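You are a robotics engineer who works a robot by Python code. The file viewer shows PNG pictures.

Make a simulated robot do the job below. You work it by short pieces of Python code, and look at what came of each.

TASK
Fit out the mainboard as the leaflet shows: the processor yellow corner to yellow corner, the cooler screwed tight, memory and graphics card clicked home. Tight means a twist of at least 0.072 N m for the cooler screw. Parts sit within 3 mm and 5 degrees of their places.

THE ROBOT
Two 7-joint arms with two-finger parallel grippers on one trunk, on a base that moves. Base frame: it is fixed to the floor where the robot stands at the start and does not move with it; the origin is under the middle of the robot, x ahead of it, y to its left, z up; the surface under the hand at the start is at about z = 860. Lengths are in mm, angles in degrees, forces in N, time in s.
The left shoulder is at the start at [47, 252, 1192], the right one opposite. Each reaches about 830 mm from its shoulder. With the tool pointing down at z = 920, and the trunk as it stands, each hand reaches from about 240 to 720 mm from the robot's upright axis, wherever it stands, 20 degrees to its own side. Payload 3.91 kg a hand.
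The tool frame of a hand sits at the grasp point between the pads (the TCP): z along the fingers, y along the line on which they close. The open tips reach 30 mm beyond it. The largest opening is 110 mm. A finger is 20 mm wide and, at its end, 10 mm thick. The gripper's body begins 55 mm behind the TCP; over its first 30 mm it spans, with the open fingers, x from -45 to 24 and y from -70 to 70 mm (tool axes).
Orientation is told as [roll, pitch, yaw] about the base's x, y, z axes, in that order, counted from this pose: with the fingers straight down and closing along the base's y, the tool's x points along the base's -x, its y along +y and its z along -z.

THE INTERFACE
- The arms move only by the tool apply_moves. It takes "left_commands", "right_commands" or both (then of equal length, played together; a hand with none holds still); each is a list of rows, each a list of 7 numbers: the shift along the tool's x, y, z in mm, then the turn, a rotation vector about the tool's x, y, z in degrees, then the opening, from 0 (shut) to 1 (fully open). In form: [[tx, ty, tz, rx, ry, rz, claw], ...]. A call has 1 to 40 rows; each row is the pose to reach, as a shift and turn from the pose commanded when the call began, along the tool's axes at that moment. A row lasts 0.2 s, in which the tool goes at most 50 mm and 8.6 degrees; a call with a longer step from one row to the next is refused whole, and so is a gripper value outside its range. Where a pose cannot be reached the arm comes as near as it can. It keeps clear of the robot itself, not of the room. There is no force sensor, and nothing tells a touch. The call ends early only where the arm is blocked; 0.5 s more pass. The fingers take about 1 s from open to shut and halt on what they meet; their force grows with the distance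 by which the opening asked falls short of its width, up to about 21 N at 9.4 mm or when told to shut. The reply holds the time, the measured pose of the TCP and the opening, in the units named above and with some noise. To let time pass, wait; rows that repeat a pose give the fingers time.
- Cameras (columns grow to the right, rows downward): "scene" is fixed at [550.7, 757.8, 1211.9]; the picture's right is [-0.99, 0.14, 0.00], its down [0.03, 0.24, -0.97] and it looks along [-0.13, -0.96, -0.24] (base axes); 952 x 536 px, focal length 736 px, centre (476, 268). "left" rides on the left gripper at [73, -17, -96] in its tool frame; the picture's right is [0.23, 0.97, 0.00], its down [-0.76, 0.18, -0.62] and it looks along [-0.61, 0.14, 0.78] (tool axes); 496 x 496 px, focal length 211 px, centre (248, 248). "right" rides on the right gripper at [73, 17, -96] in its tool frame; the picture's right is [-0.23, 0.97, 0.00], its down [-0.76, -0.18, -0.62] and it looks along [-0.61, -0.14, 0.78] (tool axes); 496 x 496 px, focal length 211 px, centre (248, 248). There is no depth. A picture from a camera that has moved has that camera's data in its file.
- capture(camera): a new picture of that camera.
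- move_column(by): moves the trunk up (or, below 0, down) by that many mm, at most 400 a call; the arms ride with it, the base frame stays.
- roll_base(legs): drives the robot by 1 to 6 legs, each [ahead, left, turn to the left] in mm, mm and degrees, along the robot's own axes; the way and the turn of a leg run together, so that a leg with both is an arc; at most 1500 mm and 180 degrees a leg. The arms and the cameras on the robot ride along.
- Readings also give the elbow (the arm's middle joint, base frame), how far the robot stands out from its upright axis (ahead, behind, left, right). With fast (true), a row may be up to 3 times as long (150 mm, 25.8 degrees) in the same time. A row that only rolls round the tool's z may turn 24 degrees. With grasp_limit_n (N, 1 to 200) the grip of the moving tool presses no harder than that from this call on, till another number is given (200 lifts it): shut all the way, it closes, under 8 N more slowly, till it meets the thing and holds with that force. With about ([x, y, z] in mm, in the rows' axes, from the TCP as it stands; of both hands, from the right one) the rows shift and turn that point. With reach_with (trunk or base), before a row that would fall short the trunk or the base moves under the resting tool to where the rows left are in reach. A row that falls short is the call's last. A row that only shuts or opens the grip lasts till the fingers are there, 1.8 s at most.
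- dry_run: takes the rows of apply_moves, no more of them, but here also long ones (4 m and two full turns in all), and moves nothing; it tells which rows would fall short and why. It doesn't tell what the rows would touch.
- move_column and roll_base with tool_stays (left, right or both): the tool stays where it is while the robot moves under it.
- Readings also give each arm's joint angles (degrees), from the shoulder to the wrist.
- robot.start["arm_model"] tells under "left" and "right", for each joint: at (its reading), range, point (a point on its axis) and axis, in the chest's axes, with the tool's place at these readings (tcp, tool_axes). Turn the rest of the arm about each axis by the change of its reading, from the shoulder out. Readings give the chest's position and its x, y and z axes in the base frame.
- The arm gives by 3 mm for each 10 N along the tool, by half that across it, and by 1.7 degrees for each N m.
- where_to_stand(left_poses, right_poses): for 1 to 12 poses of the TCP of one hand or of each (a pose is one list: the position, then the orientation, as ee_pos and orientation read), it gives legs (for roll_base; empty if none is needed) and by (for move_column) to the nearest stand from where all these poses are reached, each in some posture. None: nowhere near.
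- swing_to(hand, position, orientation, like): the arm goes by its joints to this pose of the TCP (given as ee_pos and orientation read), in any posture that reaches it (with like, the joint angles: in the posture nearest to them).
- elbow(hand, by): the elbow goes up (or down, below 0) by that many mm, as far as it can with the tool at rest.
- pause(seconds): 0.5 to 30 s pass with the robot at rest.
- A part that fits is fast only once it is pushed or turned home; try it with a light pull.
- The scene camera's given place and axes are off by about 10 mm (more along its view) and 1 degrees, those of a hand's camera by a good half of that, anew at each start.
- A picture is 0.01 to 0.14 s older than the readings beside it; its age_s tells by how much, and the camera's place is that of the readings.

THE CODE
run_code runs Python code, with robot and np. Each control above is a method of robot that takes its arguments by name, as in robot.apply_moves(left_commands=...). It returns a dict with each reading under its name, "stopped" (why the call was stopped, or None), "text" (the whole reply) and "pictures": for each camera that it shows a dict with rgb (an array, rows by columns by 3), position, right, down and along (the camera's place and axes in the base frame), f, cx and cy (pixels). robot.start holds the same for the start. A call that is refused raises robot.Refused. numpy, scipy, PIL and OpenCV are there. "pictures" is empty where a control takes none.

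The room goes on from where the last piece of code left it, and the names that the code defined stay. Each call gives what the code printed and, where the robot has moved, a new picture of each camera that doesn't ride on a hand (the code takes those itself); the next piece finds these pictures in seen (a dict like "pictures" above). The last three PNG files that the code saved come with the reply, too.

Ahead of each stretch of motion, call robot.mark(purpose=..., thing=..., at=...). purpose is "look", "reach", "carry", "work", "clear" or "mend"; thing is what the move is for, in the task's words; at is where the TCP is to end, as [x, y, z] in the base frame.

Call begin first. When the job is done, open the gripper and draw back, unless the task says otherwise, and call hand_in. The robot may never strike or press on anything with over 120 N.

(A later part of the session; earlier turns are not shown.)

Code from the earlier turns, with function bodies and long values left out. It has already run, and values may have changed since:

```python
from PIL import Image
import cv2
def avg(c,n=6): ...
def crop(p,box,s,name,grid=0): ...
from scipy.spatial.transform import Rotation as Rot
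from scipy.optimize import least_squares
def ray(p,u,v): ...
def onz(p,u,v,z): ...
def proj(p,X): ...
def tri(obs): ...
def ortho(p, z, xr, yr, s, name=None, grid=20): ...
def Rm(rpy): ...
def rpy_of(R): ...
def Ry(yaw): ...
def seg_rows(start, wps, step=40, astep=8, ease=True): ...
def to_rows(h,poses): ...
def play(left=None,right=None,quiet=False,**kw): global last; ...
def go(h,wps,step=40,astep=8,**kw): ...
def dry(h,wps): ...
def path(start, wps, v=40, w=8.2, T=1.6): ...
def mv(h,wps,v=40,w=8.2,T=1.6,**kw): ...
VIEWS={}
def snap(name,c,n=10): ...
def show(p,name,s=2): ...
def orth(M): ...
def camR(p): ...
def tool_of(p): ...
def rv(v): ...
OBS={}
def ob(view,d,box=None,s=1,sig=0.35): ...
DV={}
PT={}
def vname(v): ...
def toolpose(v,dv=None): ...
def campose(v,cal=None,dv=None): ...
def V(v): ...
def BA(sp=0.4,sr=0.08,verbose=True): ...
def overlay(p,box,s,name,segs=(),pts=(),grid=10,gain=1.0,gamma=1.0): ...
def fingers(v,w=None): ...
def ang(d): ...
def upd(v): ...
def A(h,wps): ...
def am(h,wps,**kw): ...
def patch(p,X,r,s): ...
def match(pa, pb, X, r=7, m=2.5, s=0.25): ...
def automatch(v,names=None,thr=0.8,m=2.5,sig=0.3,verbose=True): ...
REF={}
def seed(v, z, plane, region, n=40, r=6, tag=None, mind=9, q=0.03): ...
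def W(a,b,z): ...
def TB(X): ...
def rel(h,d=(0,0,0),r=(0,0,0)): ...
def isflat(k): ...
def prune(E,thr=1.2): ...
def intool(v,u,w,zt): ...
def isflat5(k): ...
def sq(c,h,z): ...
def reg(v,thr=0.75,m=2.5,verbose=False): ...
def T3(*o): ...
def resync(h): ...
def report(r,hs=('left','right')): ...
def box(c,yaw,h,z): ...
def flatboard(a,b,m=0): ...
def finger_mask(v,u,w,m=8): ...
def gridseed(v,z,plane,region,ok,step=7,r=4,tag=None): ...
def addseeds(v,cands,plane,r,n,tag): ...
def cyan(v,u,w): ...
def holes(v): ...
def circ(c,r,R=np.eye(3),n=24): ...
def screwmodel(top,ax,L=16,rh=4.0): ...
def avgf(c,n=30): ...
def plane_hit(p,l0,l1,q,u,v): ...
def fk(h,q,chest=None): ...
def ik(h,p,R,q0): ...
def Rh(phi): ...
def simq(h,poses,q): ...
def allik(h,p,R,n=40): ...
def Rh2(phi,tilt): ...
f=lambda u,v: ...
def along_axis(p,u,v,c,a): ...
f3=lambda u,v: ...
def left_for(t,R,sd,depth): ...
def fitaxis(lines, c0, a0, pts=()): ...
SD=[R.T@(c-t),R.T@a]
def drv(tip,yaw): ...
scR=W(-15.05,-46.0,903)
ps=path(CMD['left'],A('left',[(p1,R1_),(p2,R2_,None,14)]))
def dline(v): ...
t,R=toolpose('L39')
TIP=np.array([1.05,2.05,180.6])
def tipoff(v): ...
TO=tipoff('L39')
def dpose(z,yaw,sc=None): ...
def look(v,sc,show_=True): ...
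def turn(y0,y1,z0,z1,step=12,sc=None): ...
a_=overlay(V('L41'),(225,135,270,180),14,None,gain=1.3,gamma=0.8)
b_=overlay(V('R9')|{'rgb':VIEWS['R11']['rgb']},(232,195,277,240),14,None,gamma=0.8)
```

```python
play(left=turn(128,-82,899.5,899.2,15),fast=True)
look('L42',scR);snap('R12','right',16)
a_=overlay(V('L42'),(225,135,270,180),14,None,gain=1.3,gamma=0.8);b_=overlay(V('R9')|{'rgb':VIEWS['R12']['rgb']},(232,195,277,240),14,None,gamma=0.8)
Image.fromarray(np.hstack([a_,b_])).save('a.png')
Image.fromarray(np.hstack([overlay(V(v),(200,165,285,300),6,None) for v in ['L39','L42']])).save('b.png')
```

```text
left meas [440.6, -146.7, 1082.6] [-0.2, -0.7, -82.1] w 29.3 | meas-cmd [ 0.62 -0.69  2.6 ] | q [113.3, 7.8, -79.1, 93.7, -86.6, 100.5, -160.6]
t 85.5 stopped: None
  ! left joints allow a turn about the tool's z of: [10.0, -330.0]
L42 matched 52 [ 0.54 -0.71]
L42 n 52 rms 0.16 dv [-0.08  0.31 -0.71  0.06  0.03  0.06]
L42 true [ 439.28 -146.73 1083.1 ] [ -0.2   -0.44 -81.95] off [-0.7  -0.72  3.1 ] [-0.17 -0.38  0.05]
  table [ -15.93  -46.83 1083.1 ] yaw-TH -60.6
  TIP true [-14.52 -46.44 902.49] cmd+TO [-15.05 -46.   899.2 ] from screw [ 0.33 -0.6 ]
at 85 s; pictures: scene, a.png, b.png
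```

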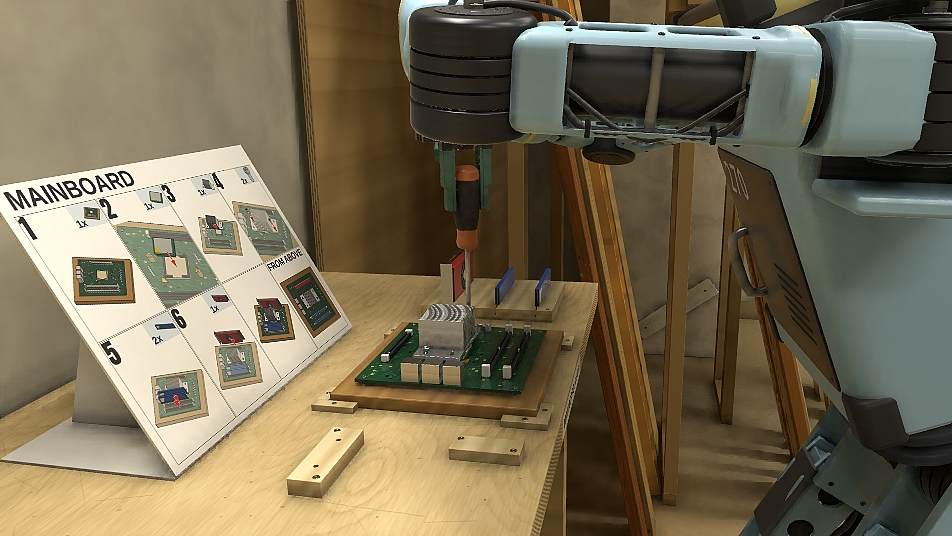

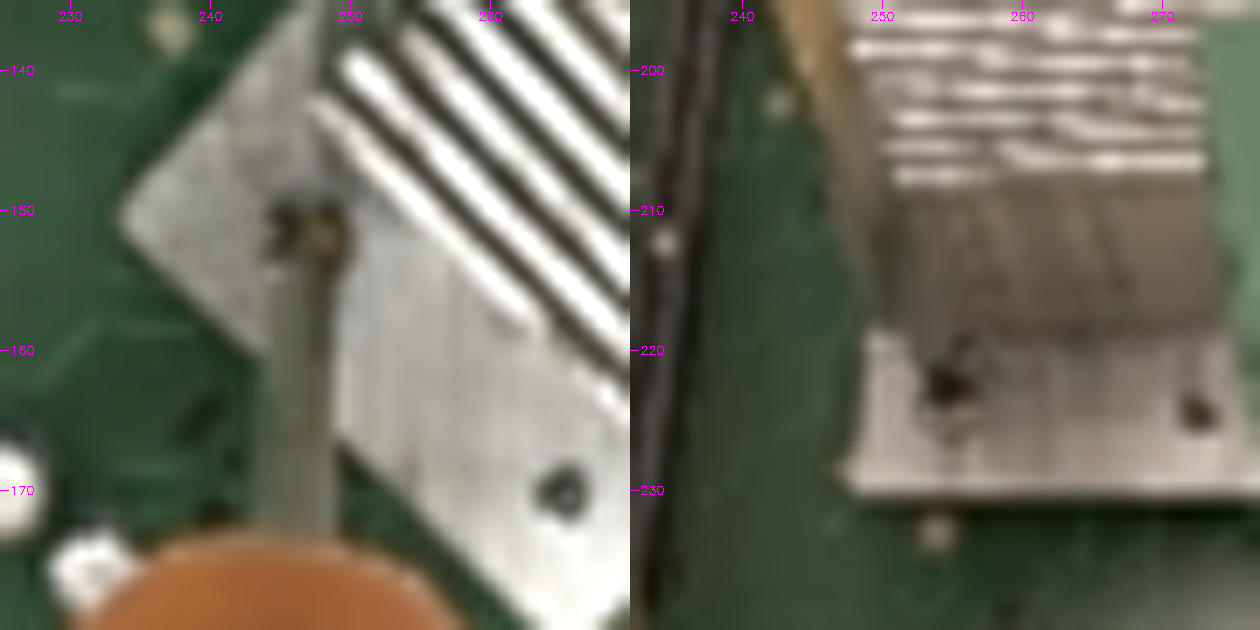

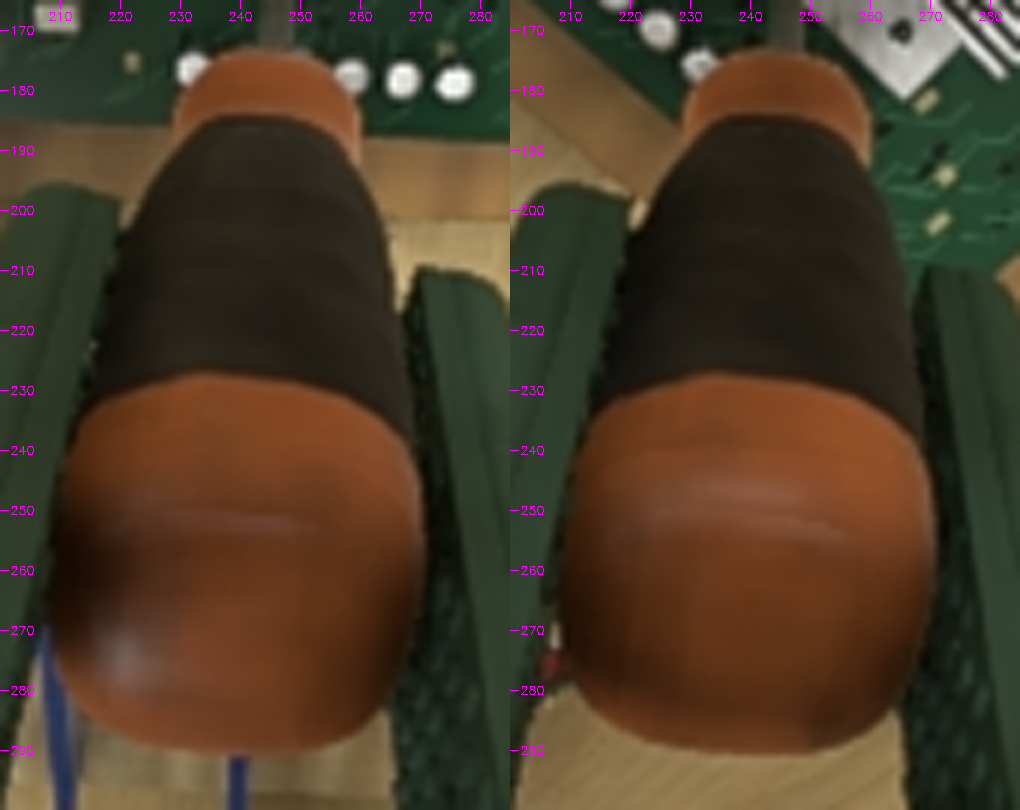

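```python
def collar(v,ref='S43'):
    # sub-pixel drop of the driver's collar in the scene picture, in mm
    def prof(w):
        q=VIEWS[w]['rgb'][CB[1]:CB[3],CB[0]:CB[2]].astype(np.float32);o=np.clip((q[...,0]-q[...,2])/(q.sum(2)+20),0,1)
        return o.mean(1)
    a,b=prof(ref),prof(v);xs=np.arange(len(a));ds=np.arange(-8,8,0.02)
    e=[np.mean((np.interp(xs[8:-8]+d,xs,b)-a[8:-8])**2) for d in ds];return ds[int(np.argmin(e))]
snap('S43','scene',16);CB=(462,215,473,262)
def rewind(y0,y1,zc,zpress,sc=None):
    up=[dpose(zc+1.5,y0+2,sc),dpose(zc+5.5,y0+2,sc)]
    return up+turn(y0+2,y1,zc+6,zc+6,24,sc)+[dpose(zc+4,y1,sc),dpose(zc+1,y1,sc),dpose(zc-1.2,y1,sc),dpose(zpress,y1,sc)]
scR=W(-15.05,-46.0,903);TO=TO+W(0.0,-0.3,0)-W(0,0,0)
play(left=rewind(-82,191,902.5,899.2),fast=True)
look('L43',scR);snap('S44','scene',16);print('collar px',collar('S44'))
overlay(V('L43'),(225,135,270,180),14,'a.png',gain=1.3,gamma=0.8)
```

```text
left meas [440.6, -146.4, 1082.6] [-0.3, -0.2, -169.3] w 29.3 | meas-cmd [ 0.64 -1.3   2.6 ] | q [121.8, 8.4, -88.9, 93.3, -78.6, 92.2, 110.9]
t 89.2 stopped: None
  ! left joints allow a turn about the tool's z of: [280.0, -60.0]
L43 matched 30 [-1.28  0.25]
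L43 n 29 rms 0.2 dv [ 0.79 -0.1   0.34 -0.01 -0.12 -0.05]
L43 true [ 438.68 -145.76 1082.81] [  -0.23   -0.08 -169.33] off [-1.28 -0.66  2.81] [-0.28 -0.2  -0.33]
  table [ -16.84  -46.15 1082.81] yaw-TH -147.98
  TIP true [-15.47 -46.84 902.21] cmd+TO [-15.05 -46.   899.2 ] from screw [-0.7  -0.63]
collar px 0.1999999999998252
at 89 s; pictures: scene, a.png
```

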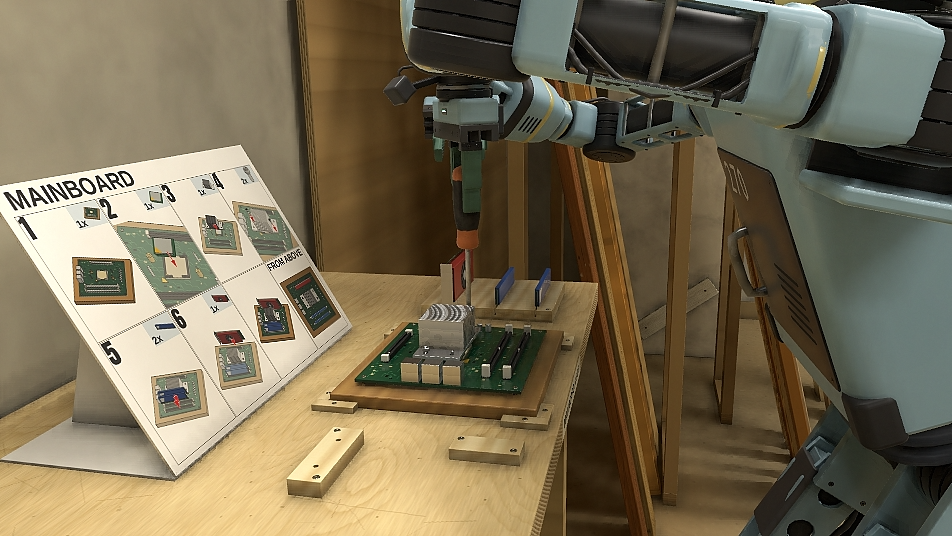

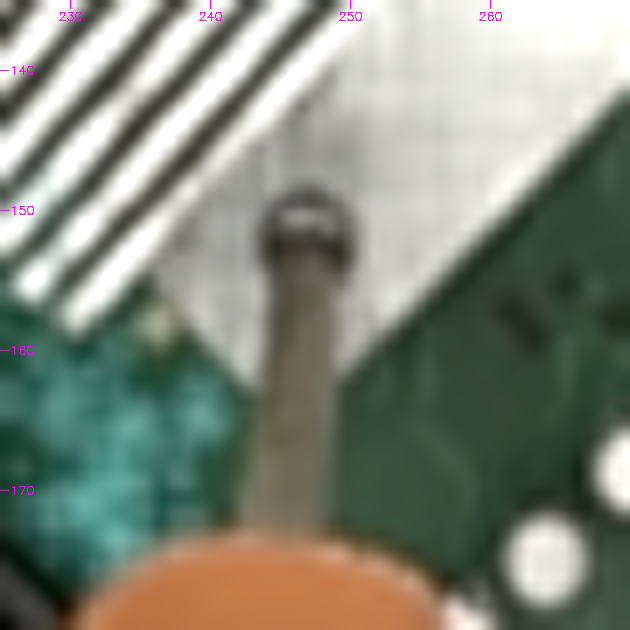

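```python
def handle_shift(v,ref='L39'):
    f=lambda w:cv2.GaussianBlur(((VIEWS[w]['rgb'][...,0].astype(np.float32)-VIEWS[w]['rgb'][...,2])/(VIEWS[w]['rgb'].astype(np.float32).sum(2)+20)),(0,0),0.8)
    a,b=f(ref),f(v);out=[]
    for (x0,y0,x1,y1) in [(218,220,264,242),(232,178,256,192)]:
        c=cv2.matchTemplate(b[y0-6:y1+6,x0-6:x1+6],a[y0:y1,x0:x1],cv2.TM_CCOEFF_NORMED);c=cv2.resize(c,None,fx=10,fy=10,interpolation=cv2.INTER_CUBIC)
        i,j=np.unravel_index(c.argmax(),c.shape);out.append((round((j+.5)/10-6.5,1),round((i+.5)/10-6.5,1),round(float(c.max()),2)))
    return out
N=[43]
def stroke(y0,y1,z0,z1,sc,step=18):
    r=play(left=turn(y0,y1,z0,z1,step,sc),fast=True);N[0]+=1;v=f'L{N[0]}'
    tp=look(v,sc);snap('S'+v,'scene',12);print('  collar px',round(collar('S'+v,SREF),2),'handle',handle_shift(v),'w',r['left_gripper_width']);return tp,v
SREF='S43'
tp,v=stroke(191,-82,899.2,898.6,scR)
overlay(V(v),(200,135,285,300),6,'a.png')
```

```text
left meas [440.2, -146.6, 1082.5] [-0.1, -0.5, -81.7] w 29.3 | meas-cmd [ 0.12 -0.87  3.1 ] | q [113.4, 7.8, -79.4, 93.7, -86.5, 100.2, -160.3]
t 92.8 stopped: None
  ! left joints allow a turn about the tool's z of: [10.0, -360.0]
L44 matched 48 [-1.36  0.1 ]
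L44 n 48 rms 0.15 dv [ 0.69 -0.14  0.11  0.03 -0.12  0.  ]
L44 true [ 438.83 -146.59 1082.48] [ -0.18  -0.5  -81.77] off [-1.26 -0.87  3.08] [-0.22 -0.4   0.23]
  table [ -16.4   -46.87 1082.48] yaw-TH -60.42
  TIP true [-14.85 -46.59 901.87] cmd+TO [-15.05 -46.   898.6 ] from screw [-0.03 -0.63]
  collar px 0.38 handle [(np.float64(0.8), np.float64(0.2), 1.0), (np.float64(-0.5), np.float64(0.2), 1.0)] w 29.3
at 93 s; pictures: scene, a.png
```

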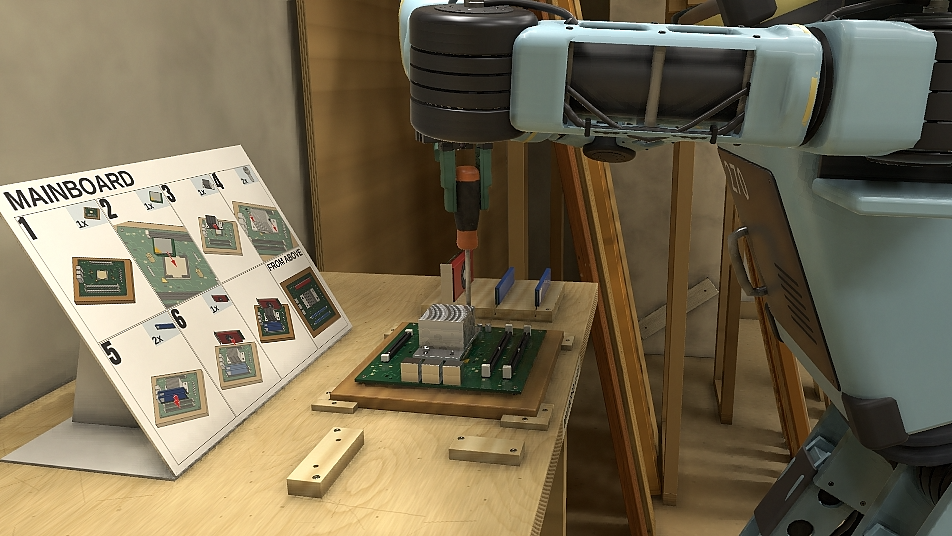

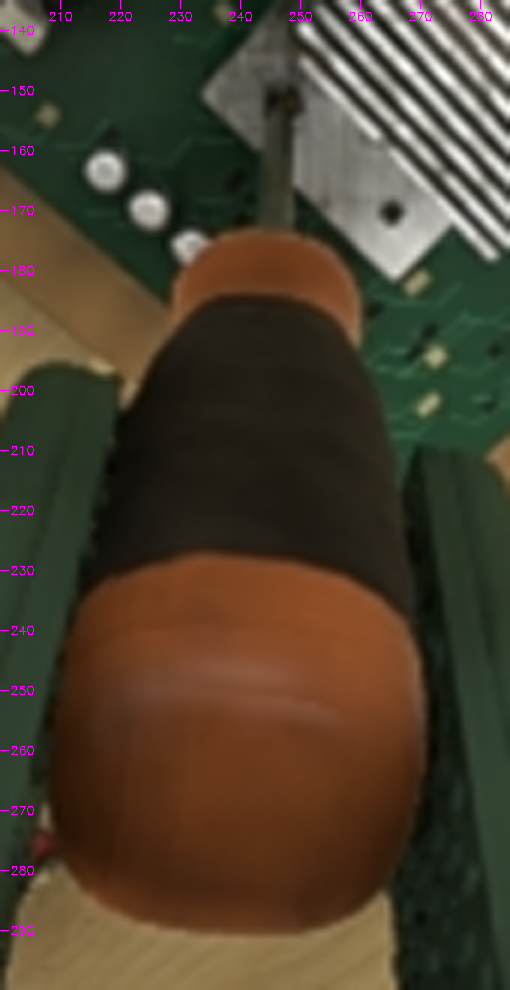

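```python
def pnp(v,m=2.5,thr=0.75):
    # pose of one hand view against the known points, the map left as it is
    for it in range(2):
        pb=V(v);X=[];U=[]
        for k,(rv_,r) in REF.items():
            if k not in PT or len(OBS.get(k,{}))<3: continue
            u,w=proj(pb,PT[k])
            if not(5<u<490 and 5<w<330) or finger_mask(v,u,w,2): continue
            if rv_ not in VC: VC[rv_]=V(rv_)
            pa=VC[rv_];u0,w0,_=OBS[k][rv_];q=match(pa,pb,onz(pa,u0,w0,PT[k][2]),r,m if it==0 else 1.25)
            if q is not None and q[1]>thr: X.append(PT[k]);U.append(q[0])
        X=np.array(X);U=np.array(U);p=VIEWS[v]
        if len(X)<4: print('few matches',len(X));return len(X),None
        def res(d):
            t,R=campose(v,None,d);q=(X-t)@R;return np.r_[((q[:,:2]/q[:,2:]*p['f']+[p['cx'],p['cy']]-U)/0.2).ravel(),d/[.5,.5,.5,.08,.08,.08]]
        s=least_squares(res,DV.get(v,np.zeros(6)),loss='soft_l1',f_scale=1.5);DV[v]=s.x
    return len(X),float(np.median(np.abs(s.fun[:-6]))*0.2)
VC={}
def look(v,sc):
    snap(v,'left',12);n=pnp(v);t,R=toolpose(v);tp=t+R@TIP;c=VIEWS[v]['cmd']['left']
    lag=np.degrees(Rot.from_matrix(R@c[1].T).as_rotvec())
    print(v,n,'TIP',TB(tp),'preload mm',round(tp[2]-(c[0]+c[1]@TIP+TO)[2],2),'rot off',lag);return tp
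def cycle(parts,sc,pre=None):
    # parts: list of (y0,y1,z0,z1); pre: rows that come first
    for i,(y0,y1,z0,z1) in enumerate(parts):
        r=play(left=(pre if (pre and i==0) else [])+turn(y0,y1,z0,z1,18,sc),fast=True,quiet=True);N[0]+=1;v=f'L{N[0]}'
        tp=look(v,sc);snap('S'+v,'scene',12);hs_=handle_shift(v)
        print('   yaw',y1,'collar px',round(collar('S'+v,SREF),2),'handle',np.array(hs_).tolist(),'w',r['left_gripper_width'],'q7',r['left_joint angles'][6],'t',r['t'])
        if r['stopped'] or r['left_gripper_width']>29.7: print('STOP');break
    return tp,v
tp,v=cycle([(191,-82,898.6,898.0)],scR,rewind(-82,191,901.9,898.6))
```

```text
L45 (47, 0.08826630646535705) TIP [-14.75 -46.28 901.18] preload mm 3.18 rot off [-0.15 -0.38  0.47]
   yaw -82 collar px 1.0 handle [[0.7, -0.0, 1.0], [-0.5, 0.2, 1.0]] w 29.3 q7 -160.1 t 100.0
at 100 s; pictures: scene
```

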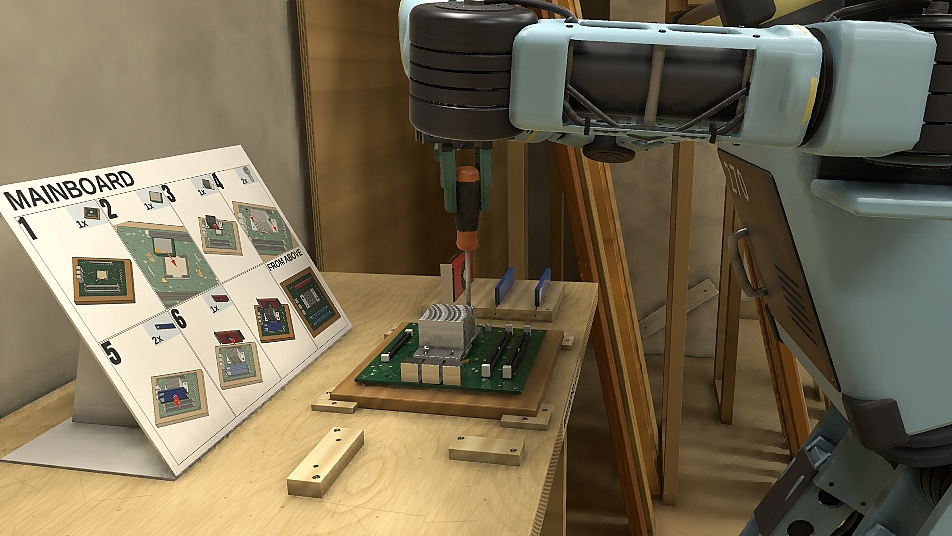

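```python
tp,v=cycle([(191,53,898.0,897.7),(53,-82,897.7,897.4)],scR,rewind(-82,191,901.2,898.0))
```

```text
L46 (29, 0.08113566808600581) TIP [-15.52 -46.05 900.68] preload mm 2.98 rot off [-0.11 -0.1  -0.24]
   yaw 53 collar px 1.52 handle [[0.5, -0.2, 1.0], [-0.5, 0.3, 0.99]] w 28.8 q7 -25.9 t 105.6
L47 (49, 0.09264078908243789) TIP [-14.69 -46.23 900.55] preload mm 3.15 rot off [-0.09 -0.32 -0.  ]
   yaw -82 collar px 1.44 handle [[0.8, -0.2, 1.0], [-0.5, 0.2, 1.0]] w 28.8 q7 -160.7 t 107.5
at 108 s; pictures: scene
```

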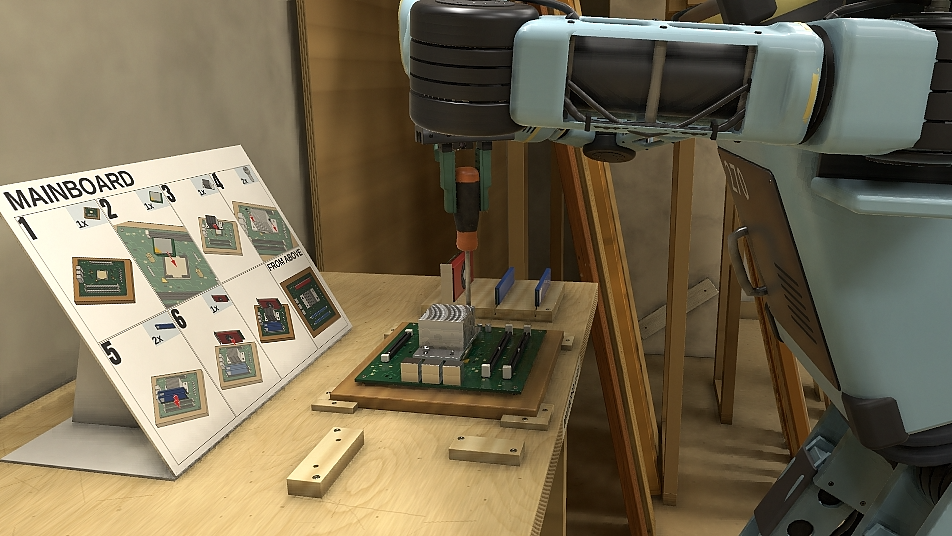

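```python
tp,v=cycle([(191,53,897.4,897.1),(53,-82,897.1,896.8)],scR,rewind(-82,191,900.55,897.4))
```

```text
L48 (29, 0.10459498667161427) TIP [-15.64 -46.02 900.01] preload mm 2.91 rot off [-0.24 -0.07  0.05]
   yaw 53 collar px 2.34 handle [[0.5, -0.2, 1.0], [-0.5, 0.3, 0.99]] w 28.8 q7 -25.7 t 113.1
L49 (48, 0.0831853253557) TIP [-14.58 -46.18 899.99] preload mm 3.19 rot off [-0.04 -0.39  0.11]
   yaw -82 collar px 1.92 handle [[0.8, -0.2, 1.0], [-0.5, 0.2, 1.0]] w 28.8 q7 -160.5 t 115.1
at 115 s; pictures: scene
```

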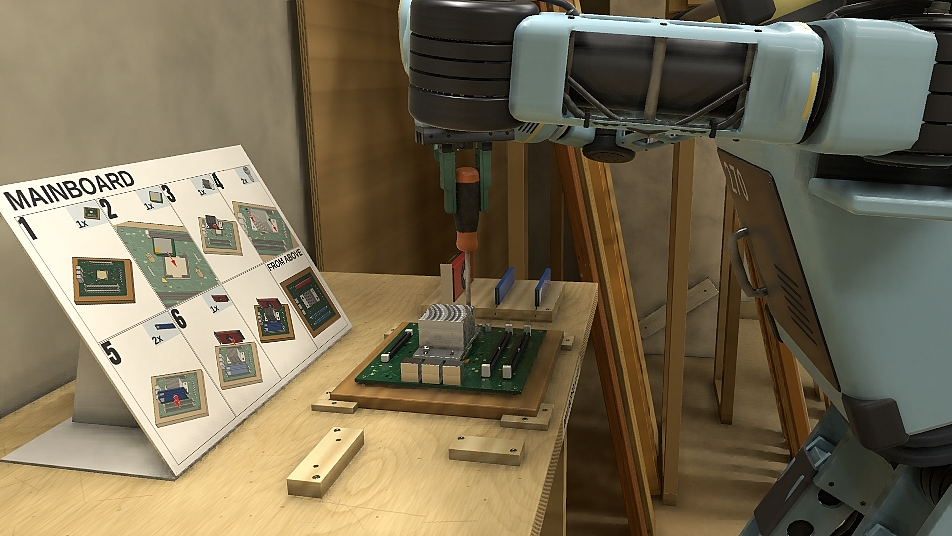

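```python
tp,v=cycle([(191,53,896.8,896.5),(53,-82,896.5,896.2)],scR,rewind(-82,191,900.0,896.8))
```

```text
L50 (32, 0.09901287602718867) TIP [-15.72 -46.18 899.46] preload mm 2.96 rot off [-0.1   0.3   0.44]
   yaw 53 collar px 2.42 handle [[0.7, -0.2, 1.0], [-0.5, 0.3, 0.99]] w 28.8 q7 -26.0 t 120.8
L51 (48, 0.10026752027968655) TIP [-14.75 -44.92 899.75] preload mm 3.55 rot off [ 0.2  -0.41  1.  ]
   yaw -82 collar px 2.16 handle [[1.2, -0.0, 1.0], [-0.7, 0.5, 1.0]] w 29.0 q7 -159.8 t 122.9
at 123 s; pictures: scene
```

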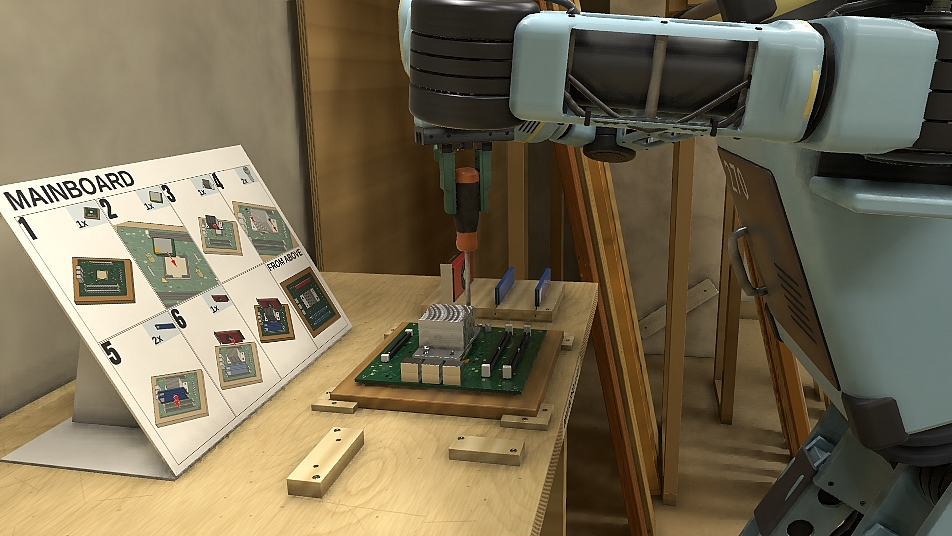

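```python
from PIL import Image
ims=[]
for v in ['L47','L49','L51']:
    im=VIEWS[v]['rgb']; t,R=toolpose(v); 
    u=proj(V(v),t+R@TIP) if True else None
    print(v,u)
```

```text
L47 [247.02 153.31]
L49 [247.02 153.31]
L51 [247.02 153.31]
at 123 s; pictures: none, as the robot has not moved
```

```python
ims=[overlay(VIEWS[v],(217,123,277,183),8,None,grid=0,gain=1.6,gamma=0.8) for v in ['L45','L47','L49','L51']]
Image.fromarray(np.hstack(ims)).save('a.png')
show(VIEWS['L51'],'b.png')
overlay(VIEWS['SL51'],(330,170,560,400),4,'c.png',gain=1.4,gamma=0.8)
```

```text
at 123 s; pictures: a.png, b.png, c.png
```

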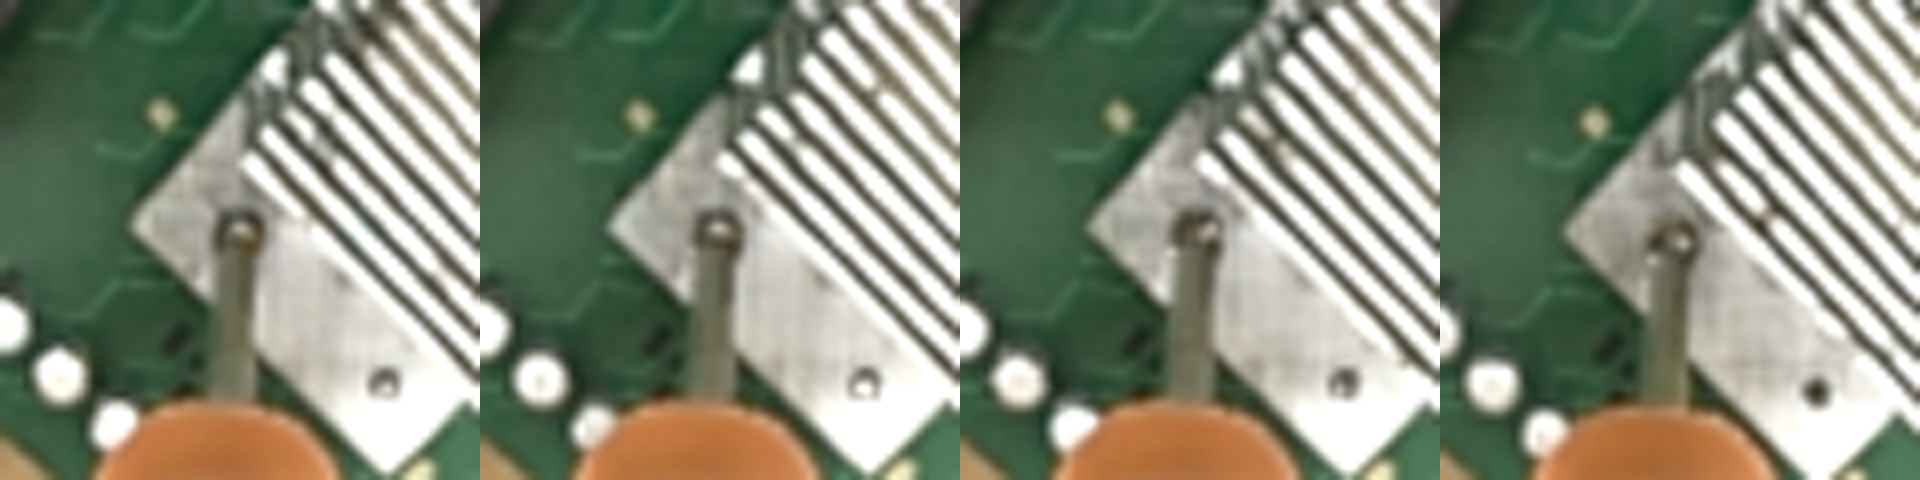

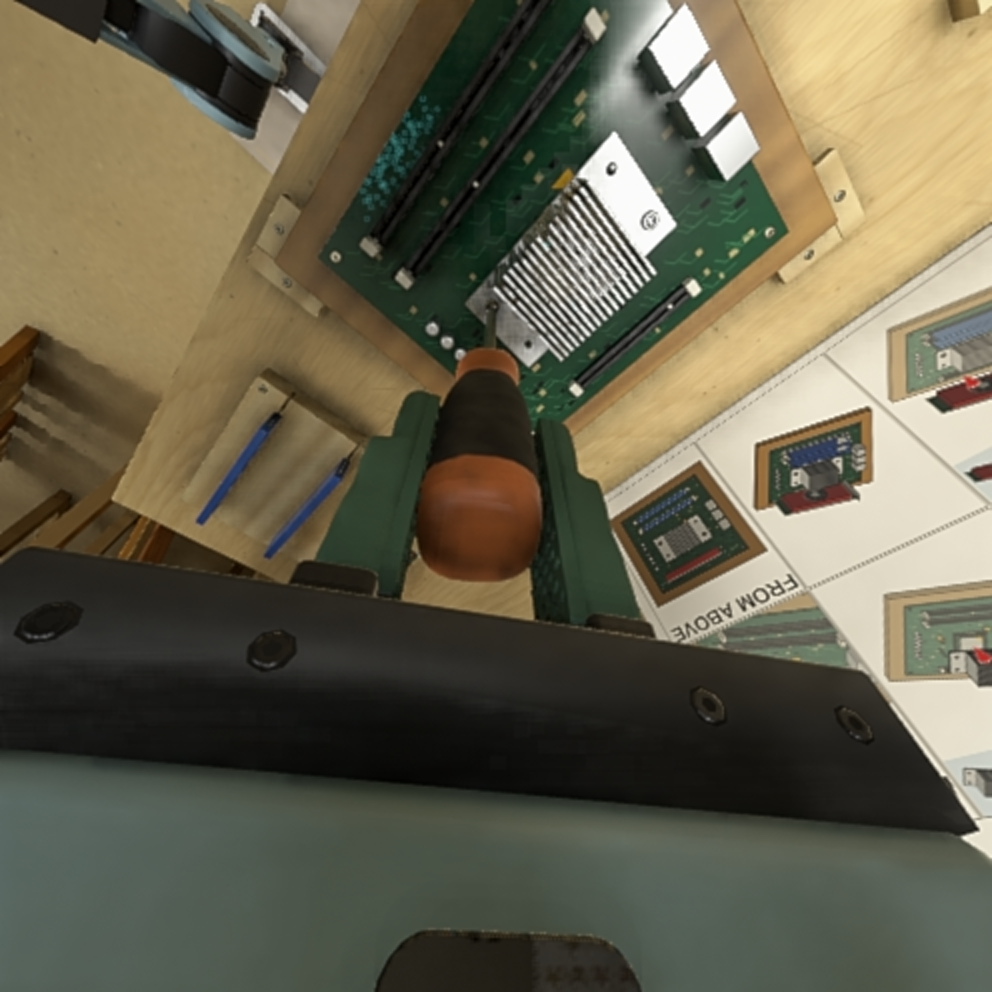

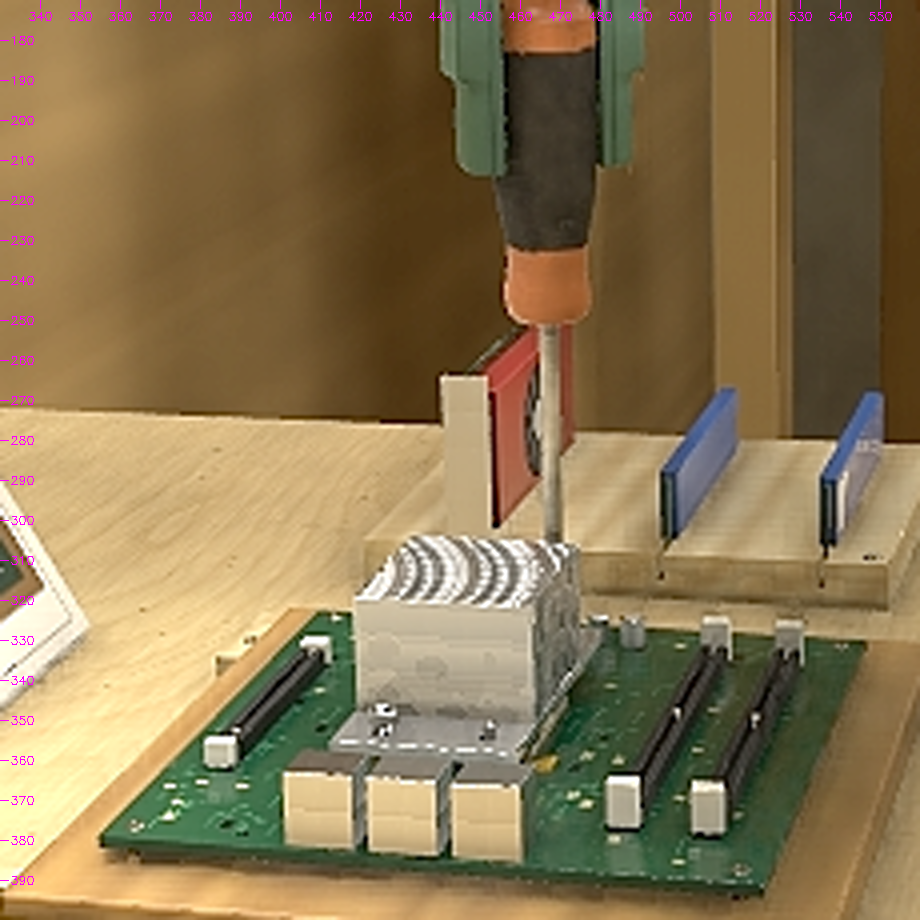

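```python
for k in range(39,52):
    v=f'L{k}'
    if v not in VIEWS: continue
    c=VIEWS[v]['cmd']['left']; rd=VIEWS[v]['read']
    t,R=toolpose(v); tp=t+R@TIP
    lag=np.degrees(Rot.from_matrix(R@c[1].T).as_rotvec())
    o=rd['left_orientation'] if 'left_orientation' in rd else None
    lag2=np.degrees(Rot.from_matrix(Rm(o)@c[1].T).as_rotvec()) if o is not None else None
    print(v,'yaw',round(rpy_of(c[1])[2]),'tip',TB(tp),'cmdz',round((c[0]+c[1]@TIP+TO)[2],2),'lag cam',lag,'lag read',lag2,'w',rd['left_gripper_width'],handle_shift(v))
print(list(rd.keys()))
```

```text
L39 yaw -122 tip [-13.53 -46.94 912.23] cmdz 912.23 lag cam [ 0.   -0.28 -0.02] lag read [ 0.06 -0.24  0.1 ] w 29.3 [(np.float64(-0.2), np.float64(-0.0), 1.0), (np.float64(-0.2), np.float64(0.2), 1.0)]
L40 yaw -122 tip [-15.18 -46.8  902.96] cmdz 899.5 lag cam [-0.25 -0.47 -0.09] lag read [-0.22 -0.39  0.  ] w 29.3 [(np.float64(-0.2), np.float64(-0.2), 1.0), (np.float64(-0.2), np.float64(0.0), 1.0)]
L41 yaw 128 tip [-15.63 -46.54 902.96] cmdz 899.5 lag cam [-0.25 -0.2   0.36] lag read [-0.01 -0.2   0.3 ] w 29.3 [(np.float64(2.2), np.float64(0.3), 0.98), (np.float64(-0.5), np.float64(-0.5), 0.98)]
L42 yaw -82 tip [-14.64 -46.53 902.47] cmdz 899.2 lag cam [-0.18 -0.36  0.05] lag read [-0.42 -0.41 -0.1 ] w 29.3 [(np.float64(1.0), np.float64(0.2), 1.0), (np.float64(-0.5), np.float64(0.2), 1.0)]
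L43 yaw -169 tip [-15.53 -46.8  902.2 ] cmdz 899.2 lag cam [-0.28 -0.2  -0.33] lag read [-0.24 -0.07 -0.3 ] w 29.3 [(np.float64(0.5), np.float64(0.2), 1.0), (np.float64(-0.5), np.float64(-0.5), 1.0)]
L44 yaw -82 tip [-14.85 -46.59 901.87] cmdz 898.6 lag cam [-0.22 -0.4   0.23] lag read [-0.21 -0.48  0.3 ] w 29.3 [(np.float64(0.8), np.float64(0.2), 1.0), (np.float64(-0.5), np.float64(0.2), 1.0)]
L45 yaw -82 tip [-14.75 -46.28 901.18] cmdz 898.0 lag cam [-0.15 -0.38  0.47] lag read [-0.11 -0.47  0.3 ] w 29.3 [(np.float64(0.7), np.float64(-0.0), 1.0), (np.float64(-0.5), np.float64(0.2), 1.0)]
L46 yaw 53 tip [-15.52 -46.05 900.68] cmdz 897.7 lag cam [-0.11 -0.1  -0.24] lag read [-0.11 -0.11 -0.2 ] w 28.8 [(np.float64(0.5), np.float64(-0.2), 1.0), (np.float64(-0.5), np.float64(0.3), 0.99)]
L47 yaw -82 tip [-14.69 -46.23 900.55] cmdz 897.4 lag cam [-0.09 -0.32 -0.  ] lag read [-0.24 -0.28  0.  ] w 28.8 [(np.float64(0.8), np.float64(-0.2), 1.0), (np.float64(-0.5), np.float64(0.2), 1.0)]
L48 yaw 53 tip [-15.64 -46.02 900.01] cmdz 897.1 lag cam [-0.24 -0.07  0.05] lag read [-0.13  0.03  0.1 ] w 28.8 [(np.float64(0.5), np.float64(-0.2), 1.0), (np.float64(-0.5), np.float64(0.3), 0.99)]
L49 yaw -82 tip [-14.58 -46.18 899.99] cmdz 896.8 lag cam [-0.04 -0.39  0.11] lag read [-0.02 -0.36  0.2 ] w 28.8 [(np.float64(0.8), np.float64(-0.2), 1.0), (np.float64(-0.5), np.float64(0.2), 1.0)]
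L50 yaw 53 tip [-15.72 -46.18 899.46] cmdz 896.5 lag cam [-0.1   0.3   0.44] lag read [-0.09  0.25  0.6 ] w 28.8 [(np.float64(0.7), np.float64(-0.2), 1.0), (np.float64(-0.5), np.float64(0.3), 0.99)]
L51 yaw -82 tip [-14.75 -44.92 899.75] cmdz 896.2 lag cam [ 0.2  -0.41  1.  ] lag read [ 0.18 -0.33  0.9 ] w 29.0 [(np.float64(1.2), np.float64(-0.0), 1.0), (np.float64(-0.7), np.float64(0.5), 1.0)]
['stopped', 't', 'left_ee_pos', 'left_orientation', 'left_gripper_width', 'left_joint angles', 'left_elbow', 'right_ee_pos', 'right_orientation', 'right_gripper_width', 'right_joint angles', 'right_elbow', "left joints allow a turn about the tool's z of", 'trunk travel left (down, up)', 'robot x, y, heading', 'stands out', 'chest position', 'chest axes']
at 123 s; pictures: none, as the robot has not moved
```

```python
scL=W(14.8,43.6,903)
rows=[dpose(901,-80),dpose(906,-80),dpose(922,-70),dpose(940,-50)]
ys=np.linspace(-50,246,13)[1:]
for i,y in enumerate(ys):
    s=np.clip((i+1)/8,0,1); s=s*s*(3-2*s)
    sc=scR+(scL-scR)*s
    z=[946,948,948,948,948,948,947,944,936,925,916,912][i]
    rows.append(dpose(z,y,sc))
print([ (TB(p+R@TIP).round(0).tolist()) for p,R,g in rows])
robot.mark(purpose='carry',thing='screwdriver to the second cooler screw',at=rows[-1][0].tolist())
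r=play(left=rows,fast=True);N[0]+=1;v=f'L{N[0]}';tp=look(v,scL);snap('S'+v,'scene',12)
overlay(V(v),(197,103,297,203),8,'a.png',pts=[W(14.8,43.6,904.3)],gain=1.2)
overlay(V('S'+v),(380,220,500,370),6,'b.png',gain=1.2)
show(VIEWS[v],'c.png')
```

```text
[[-15.0, -45.0, 901.0], [-15.0, -45.0, 906.0], [-15.0, -45.0, 922.0], [-15.0, -45.0, 940.0], [-14.0, -41.0, 946.0], [-11.0, -31.0, 948.0], [-6.0, -17.0, 948.0], [-1.0, -0.0, 948.0], [5.0, 16.0, 948.0], [10.0, 30.0, 948.0], [13.0, 41.0, 947.0], [14.0, 44.0, 944.0], [14.0, 44.0, 936.0], [14.0, 44.0, 925.0], [14.0, 44.0, 916.0], [14.0, 44.0, 912.0]]
left meas [500.1, -74.7, 1093.3] [-0.4, 0.2, -114.1] w 29.0 | meas-cmd [-0.25 -1.76  0.5 ] | q [137.4, 18.6, -108.1, 95.4, -65.2, 79.8, 151.4]
t 126.5 stopped: None
  ! left joints allow a turn about the tool's z of: [330.0, -50.0]
L52 (39, 0.07708876814024279) TIP [ 14.51  44.4  912.44] preload mm 0.44 rot off [ 0.29 -0.33 -0.04]
at 126 s; pictures: scene, a.png, b.png, c.png
```

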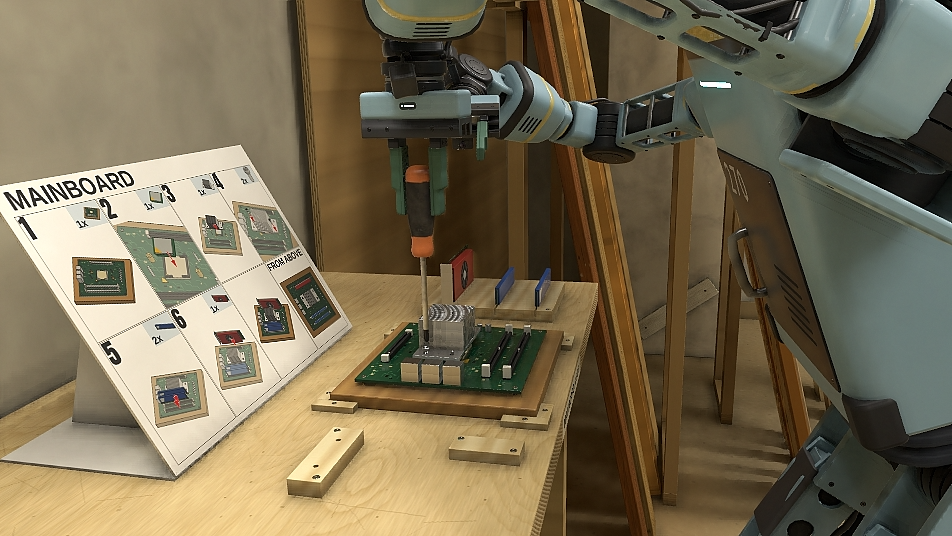

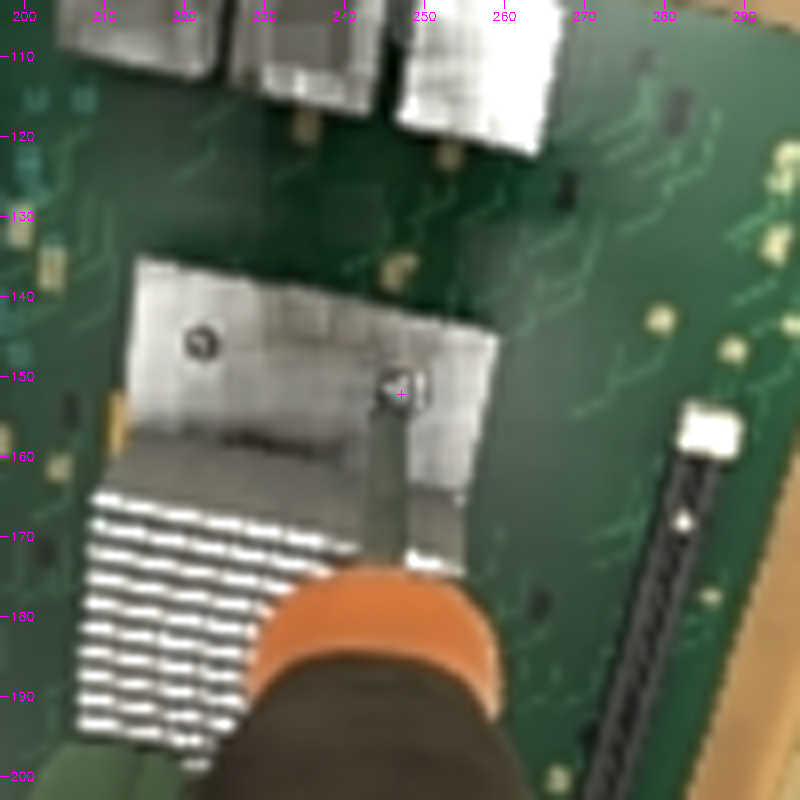

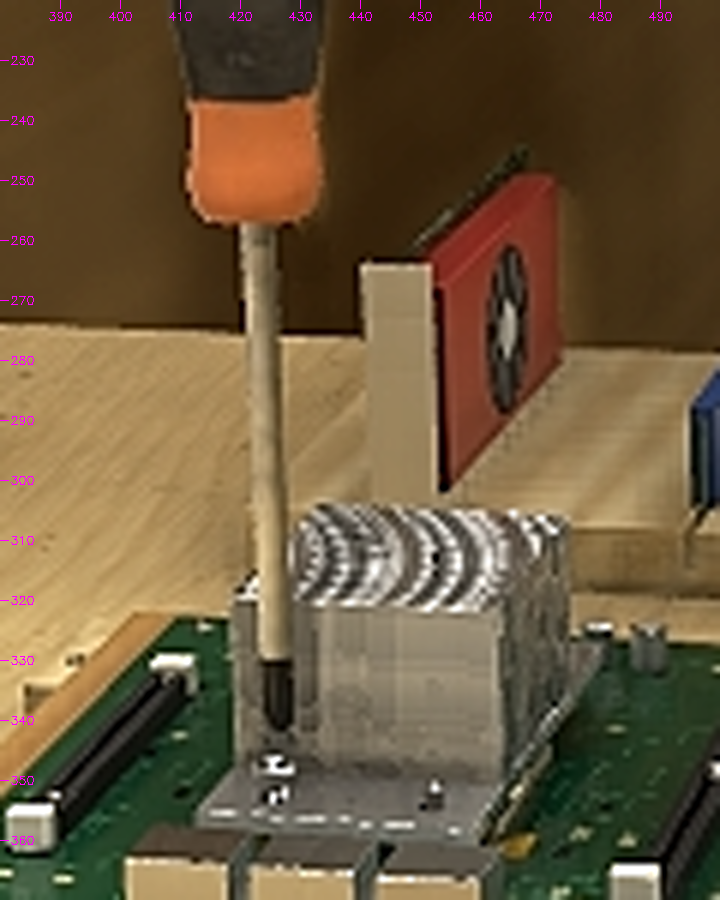

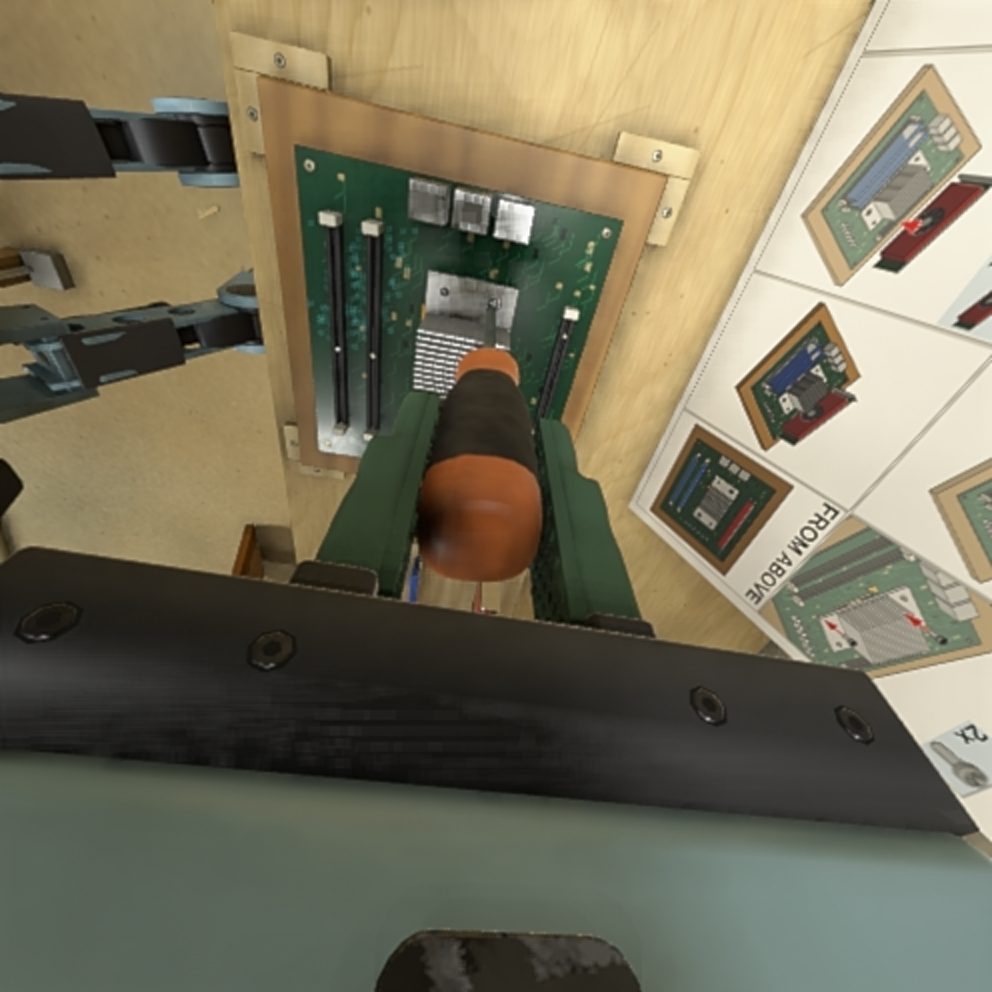

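```python
print(handle_shift('L52'))
t,R=toolpose('L52');tp=t+R@TIP;ax=R@SD[1]
a=overlay(V('L52'),(227,138,267,178),16,None,segs=[[tp,tp-ax*70]],pts=[W(14.8,43.6,904.3)],gain=1.2)
t0,R0=toolpose('L39');tp0=t0+R0@TIP
b=overlay(V('L39'),(227,138,267,178),16,None,segs=[[tp0,tp0-R0@SD[1]*70]],pts=[W(-15.05,-46,904.3)],gain=1.2)
c=overlay(V('SL52'),(406,320,446,360),16,None,segs=[[tp,tp-ax*70]],pts=[W(14.8,43.6,904.3)],gain=1.2)
Image.fromarray(np.hstack([a,b,c])).save('a.png')
```

```text
[(np.float64(0.5), np.float64(-0.2), 1.0), (np.float64(-0.8), np.float64(0.5), 1.0)]
at 126 s; pictures: a.png
```

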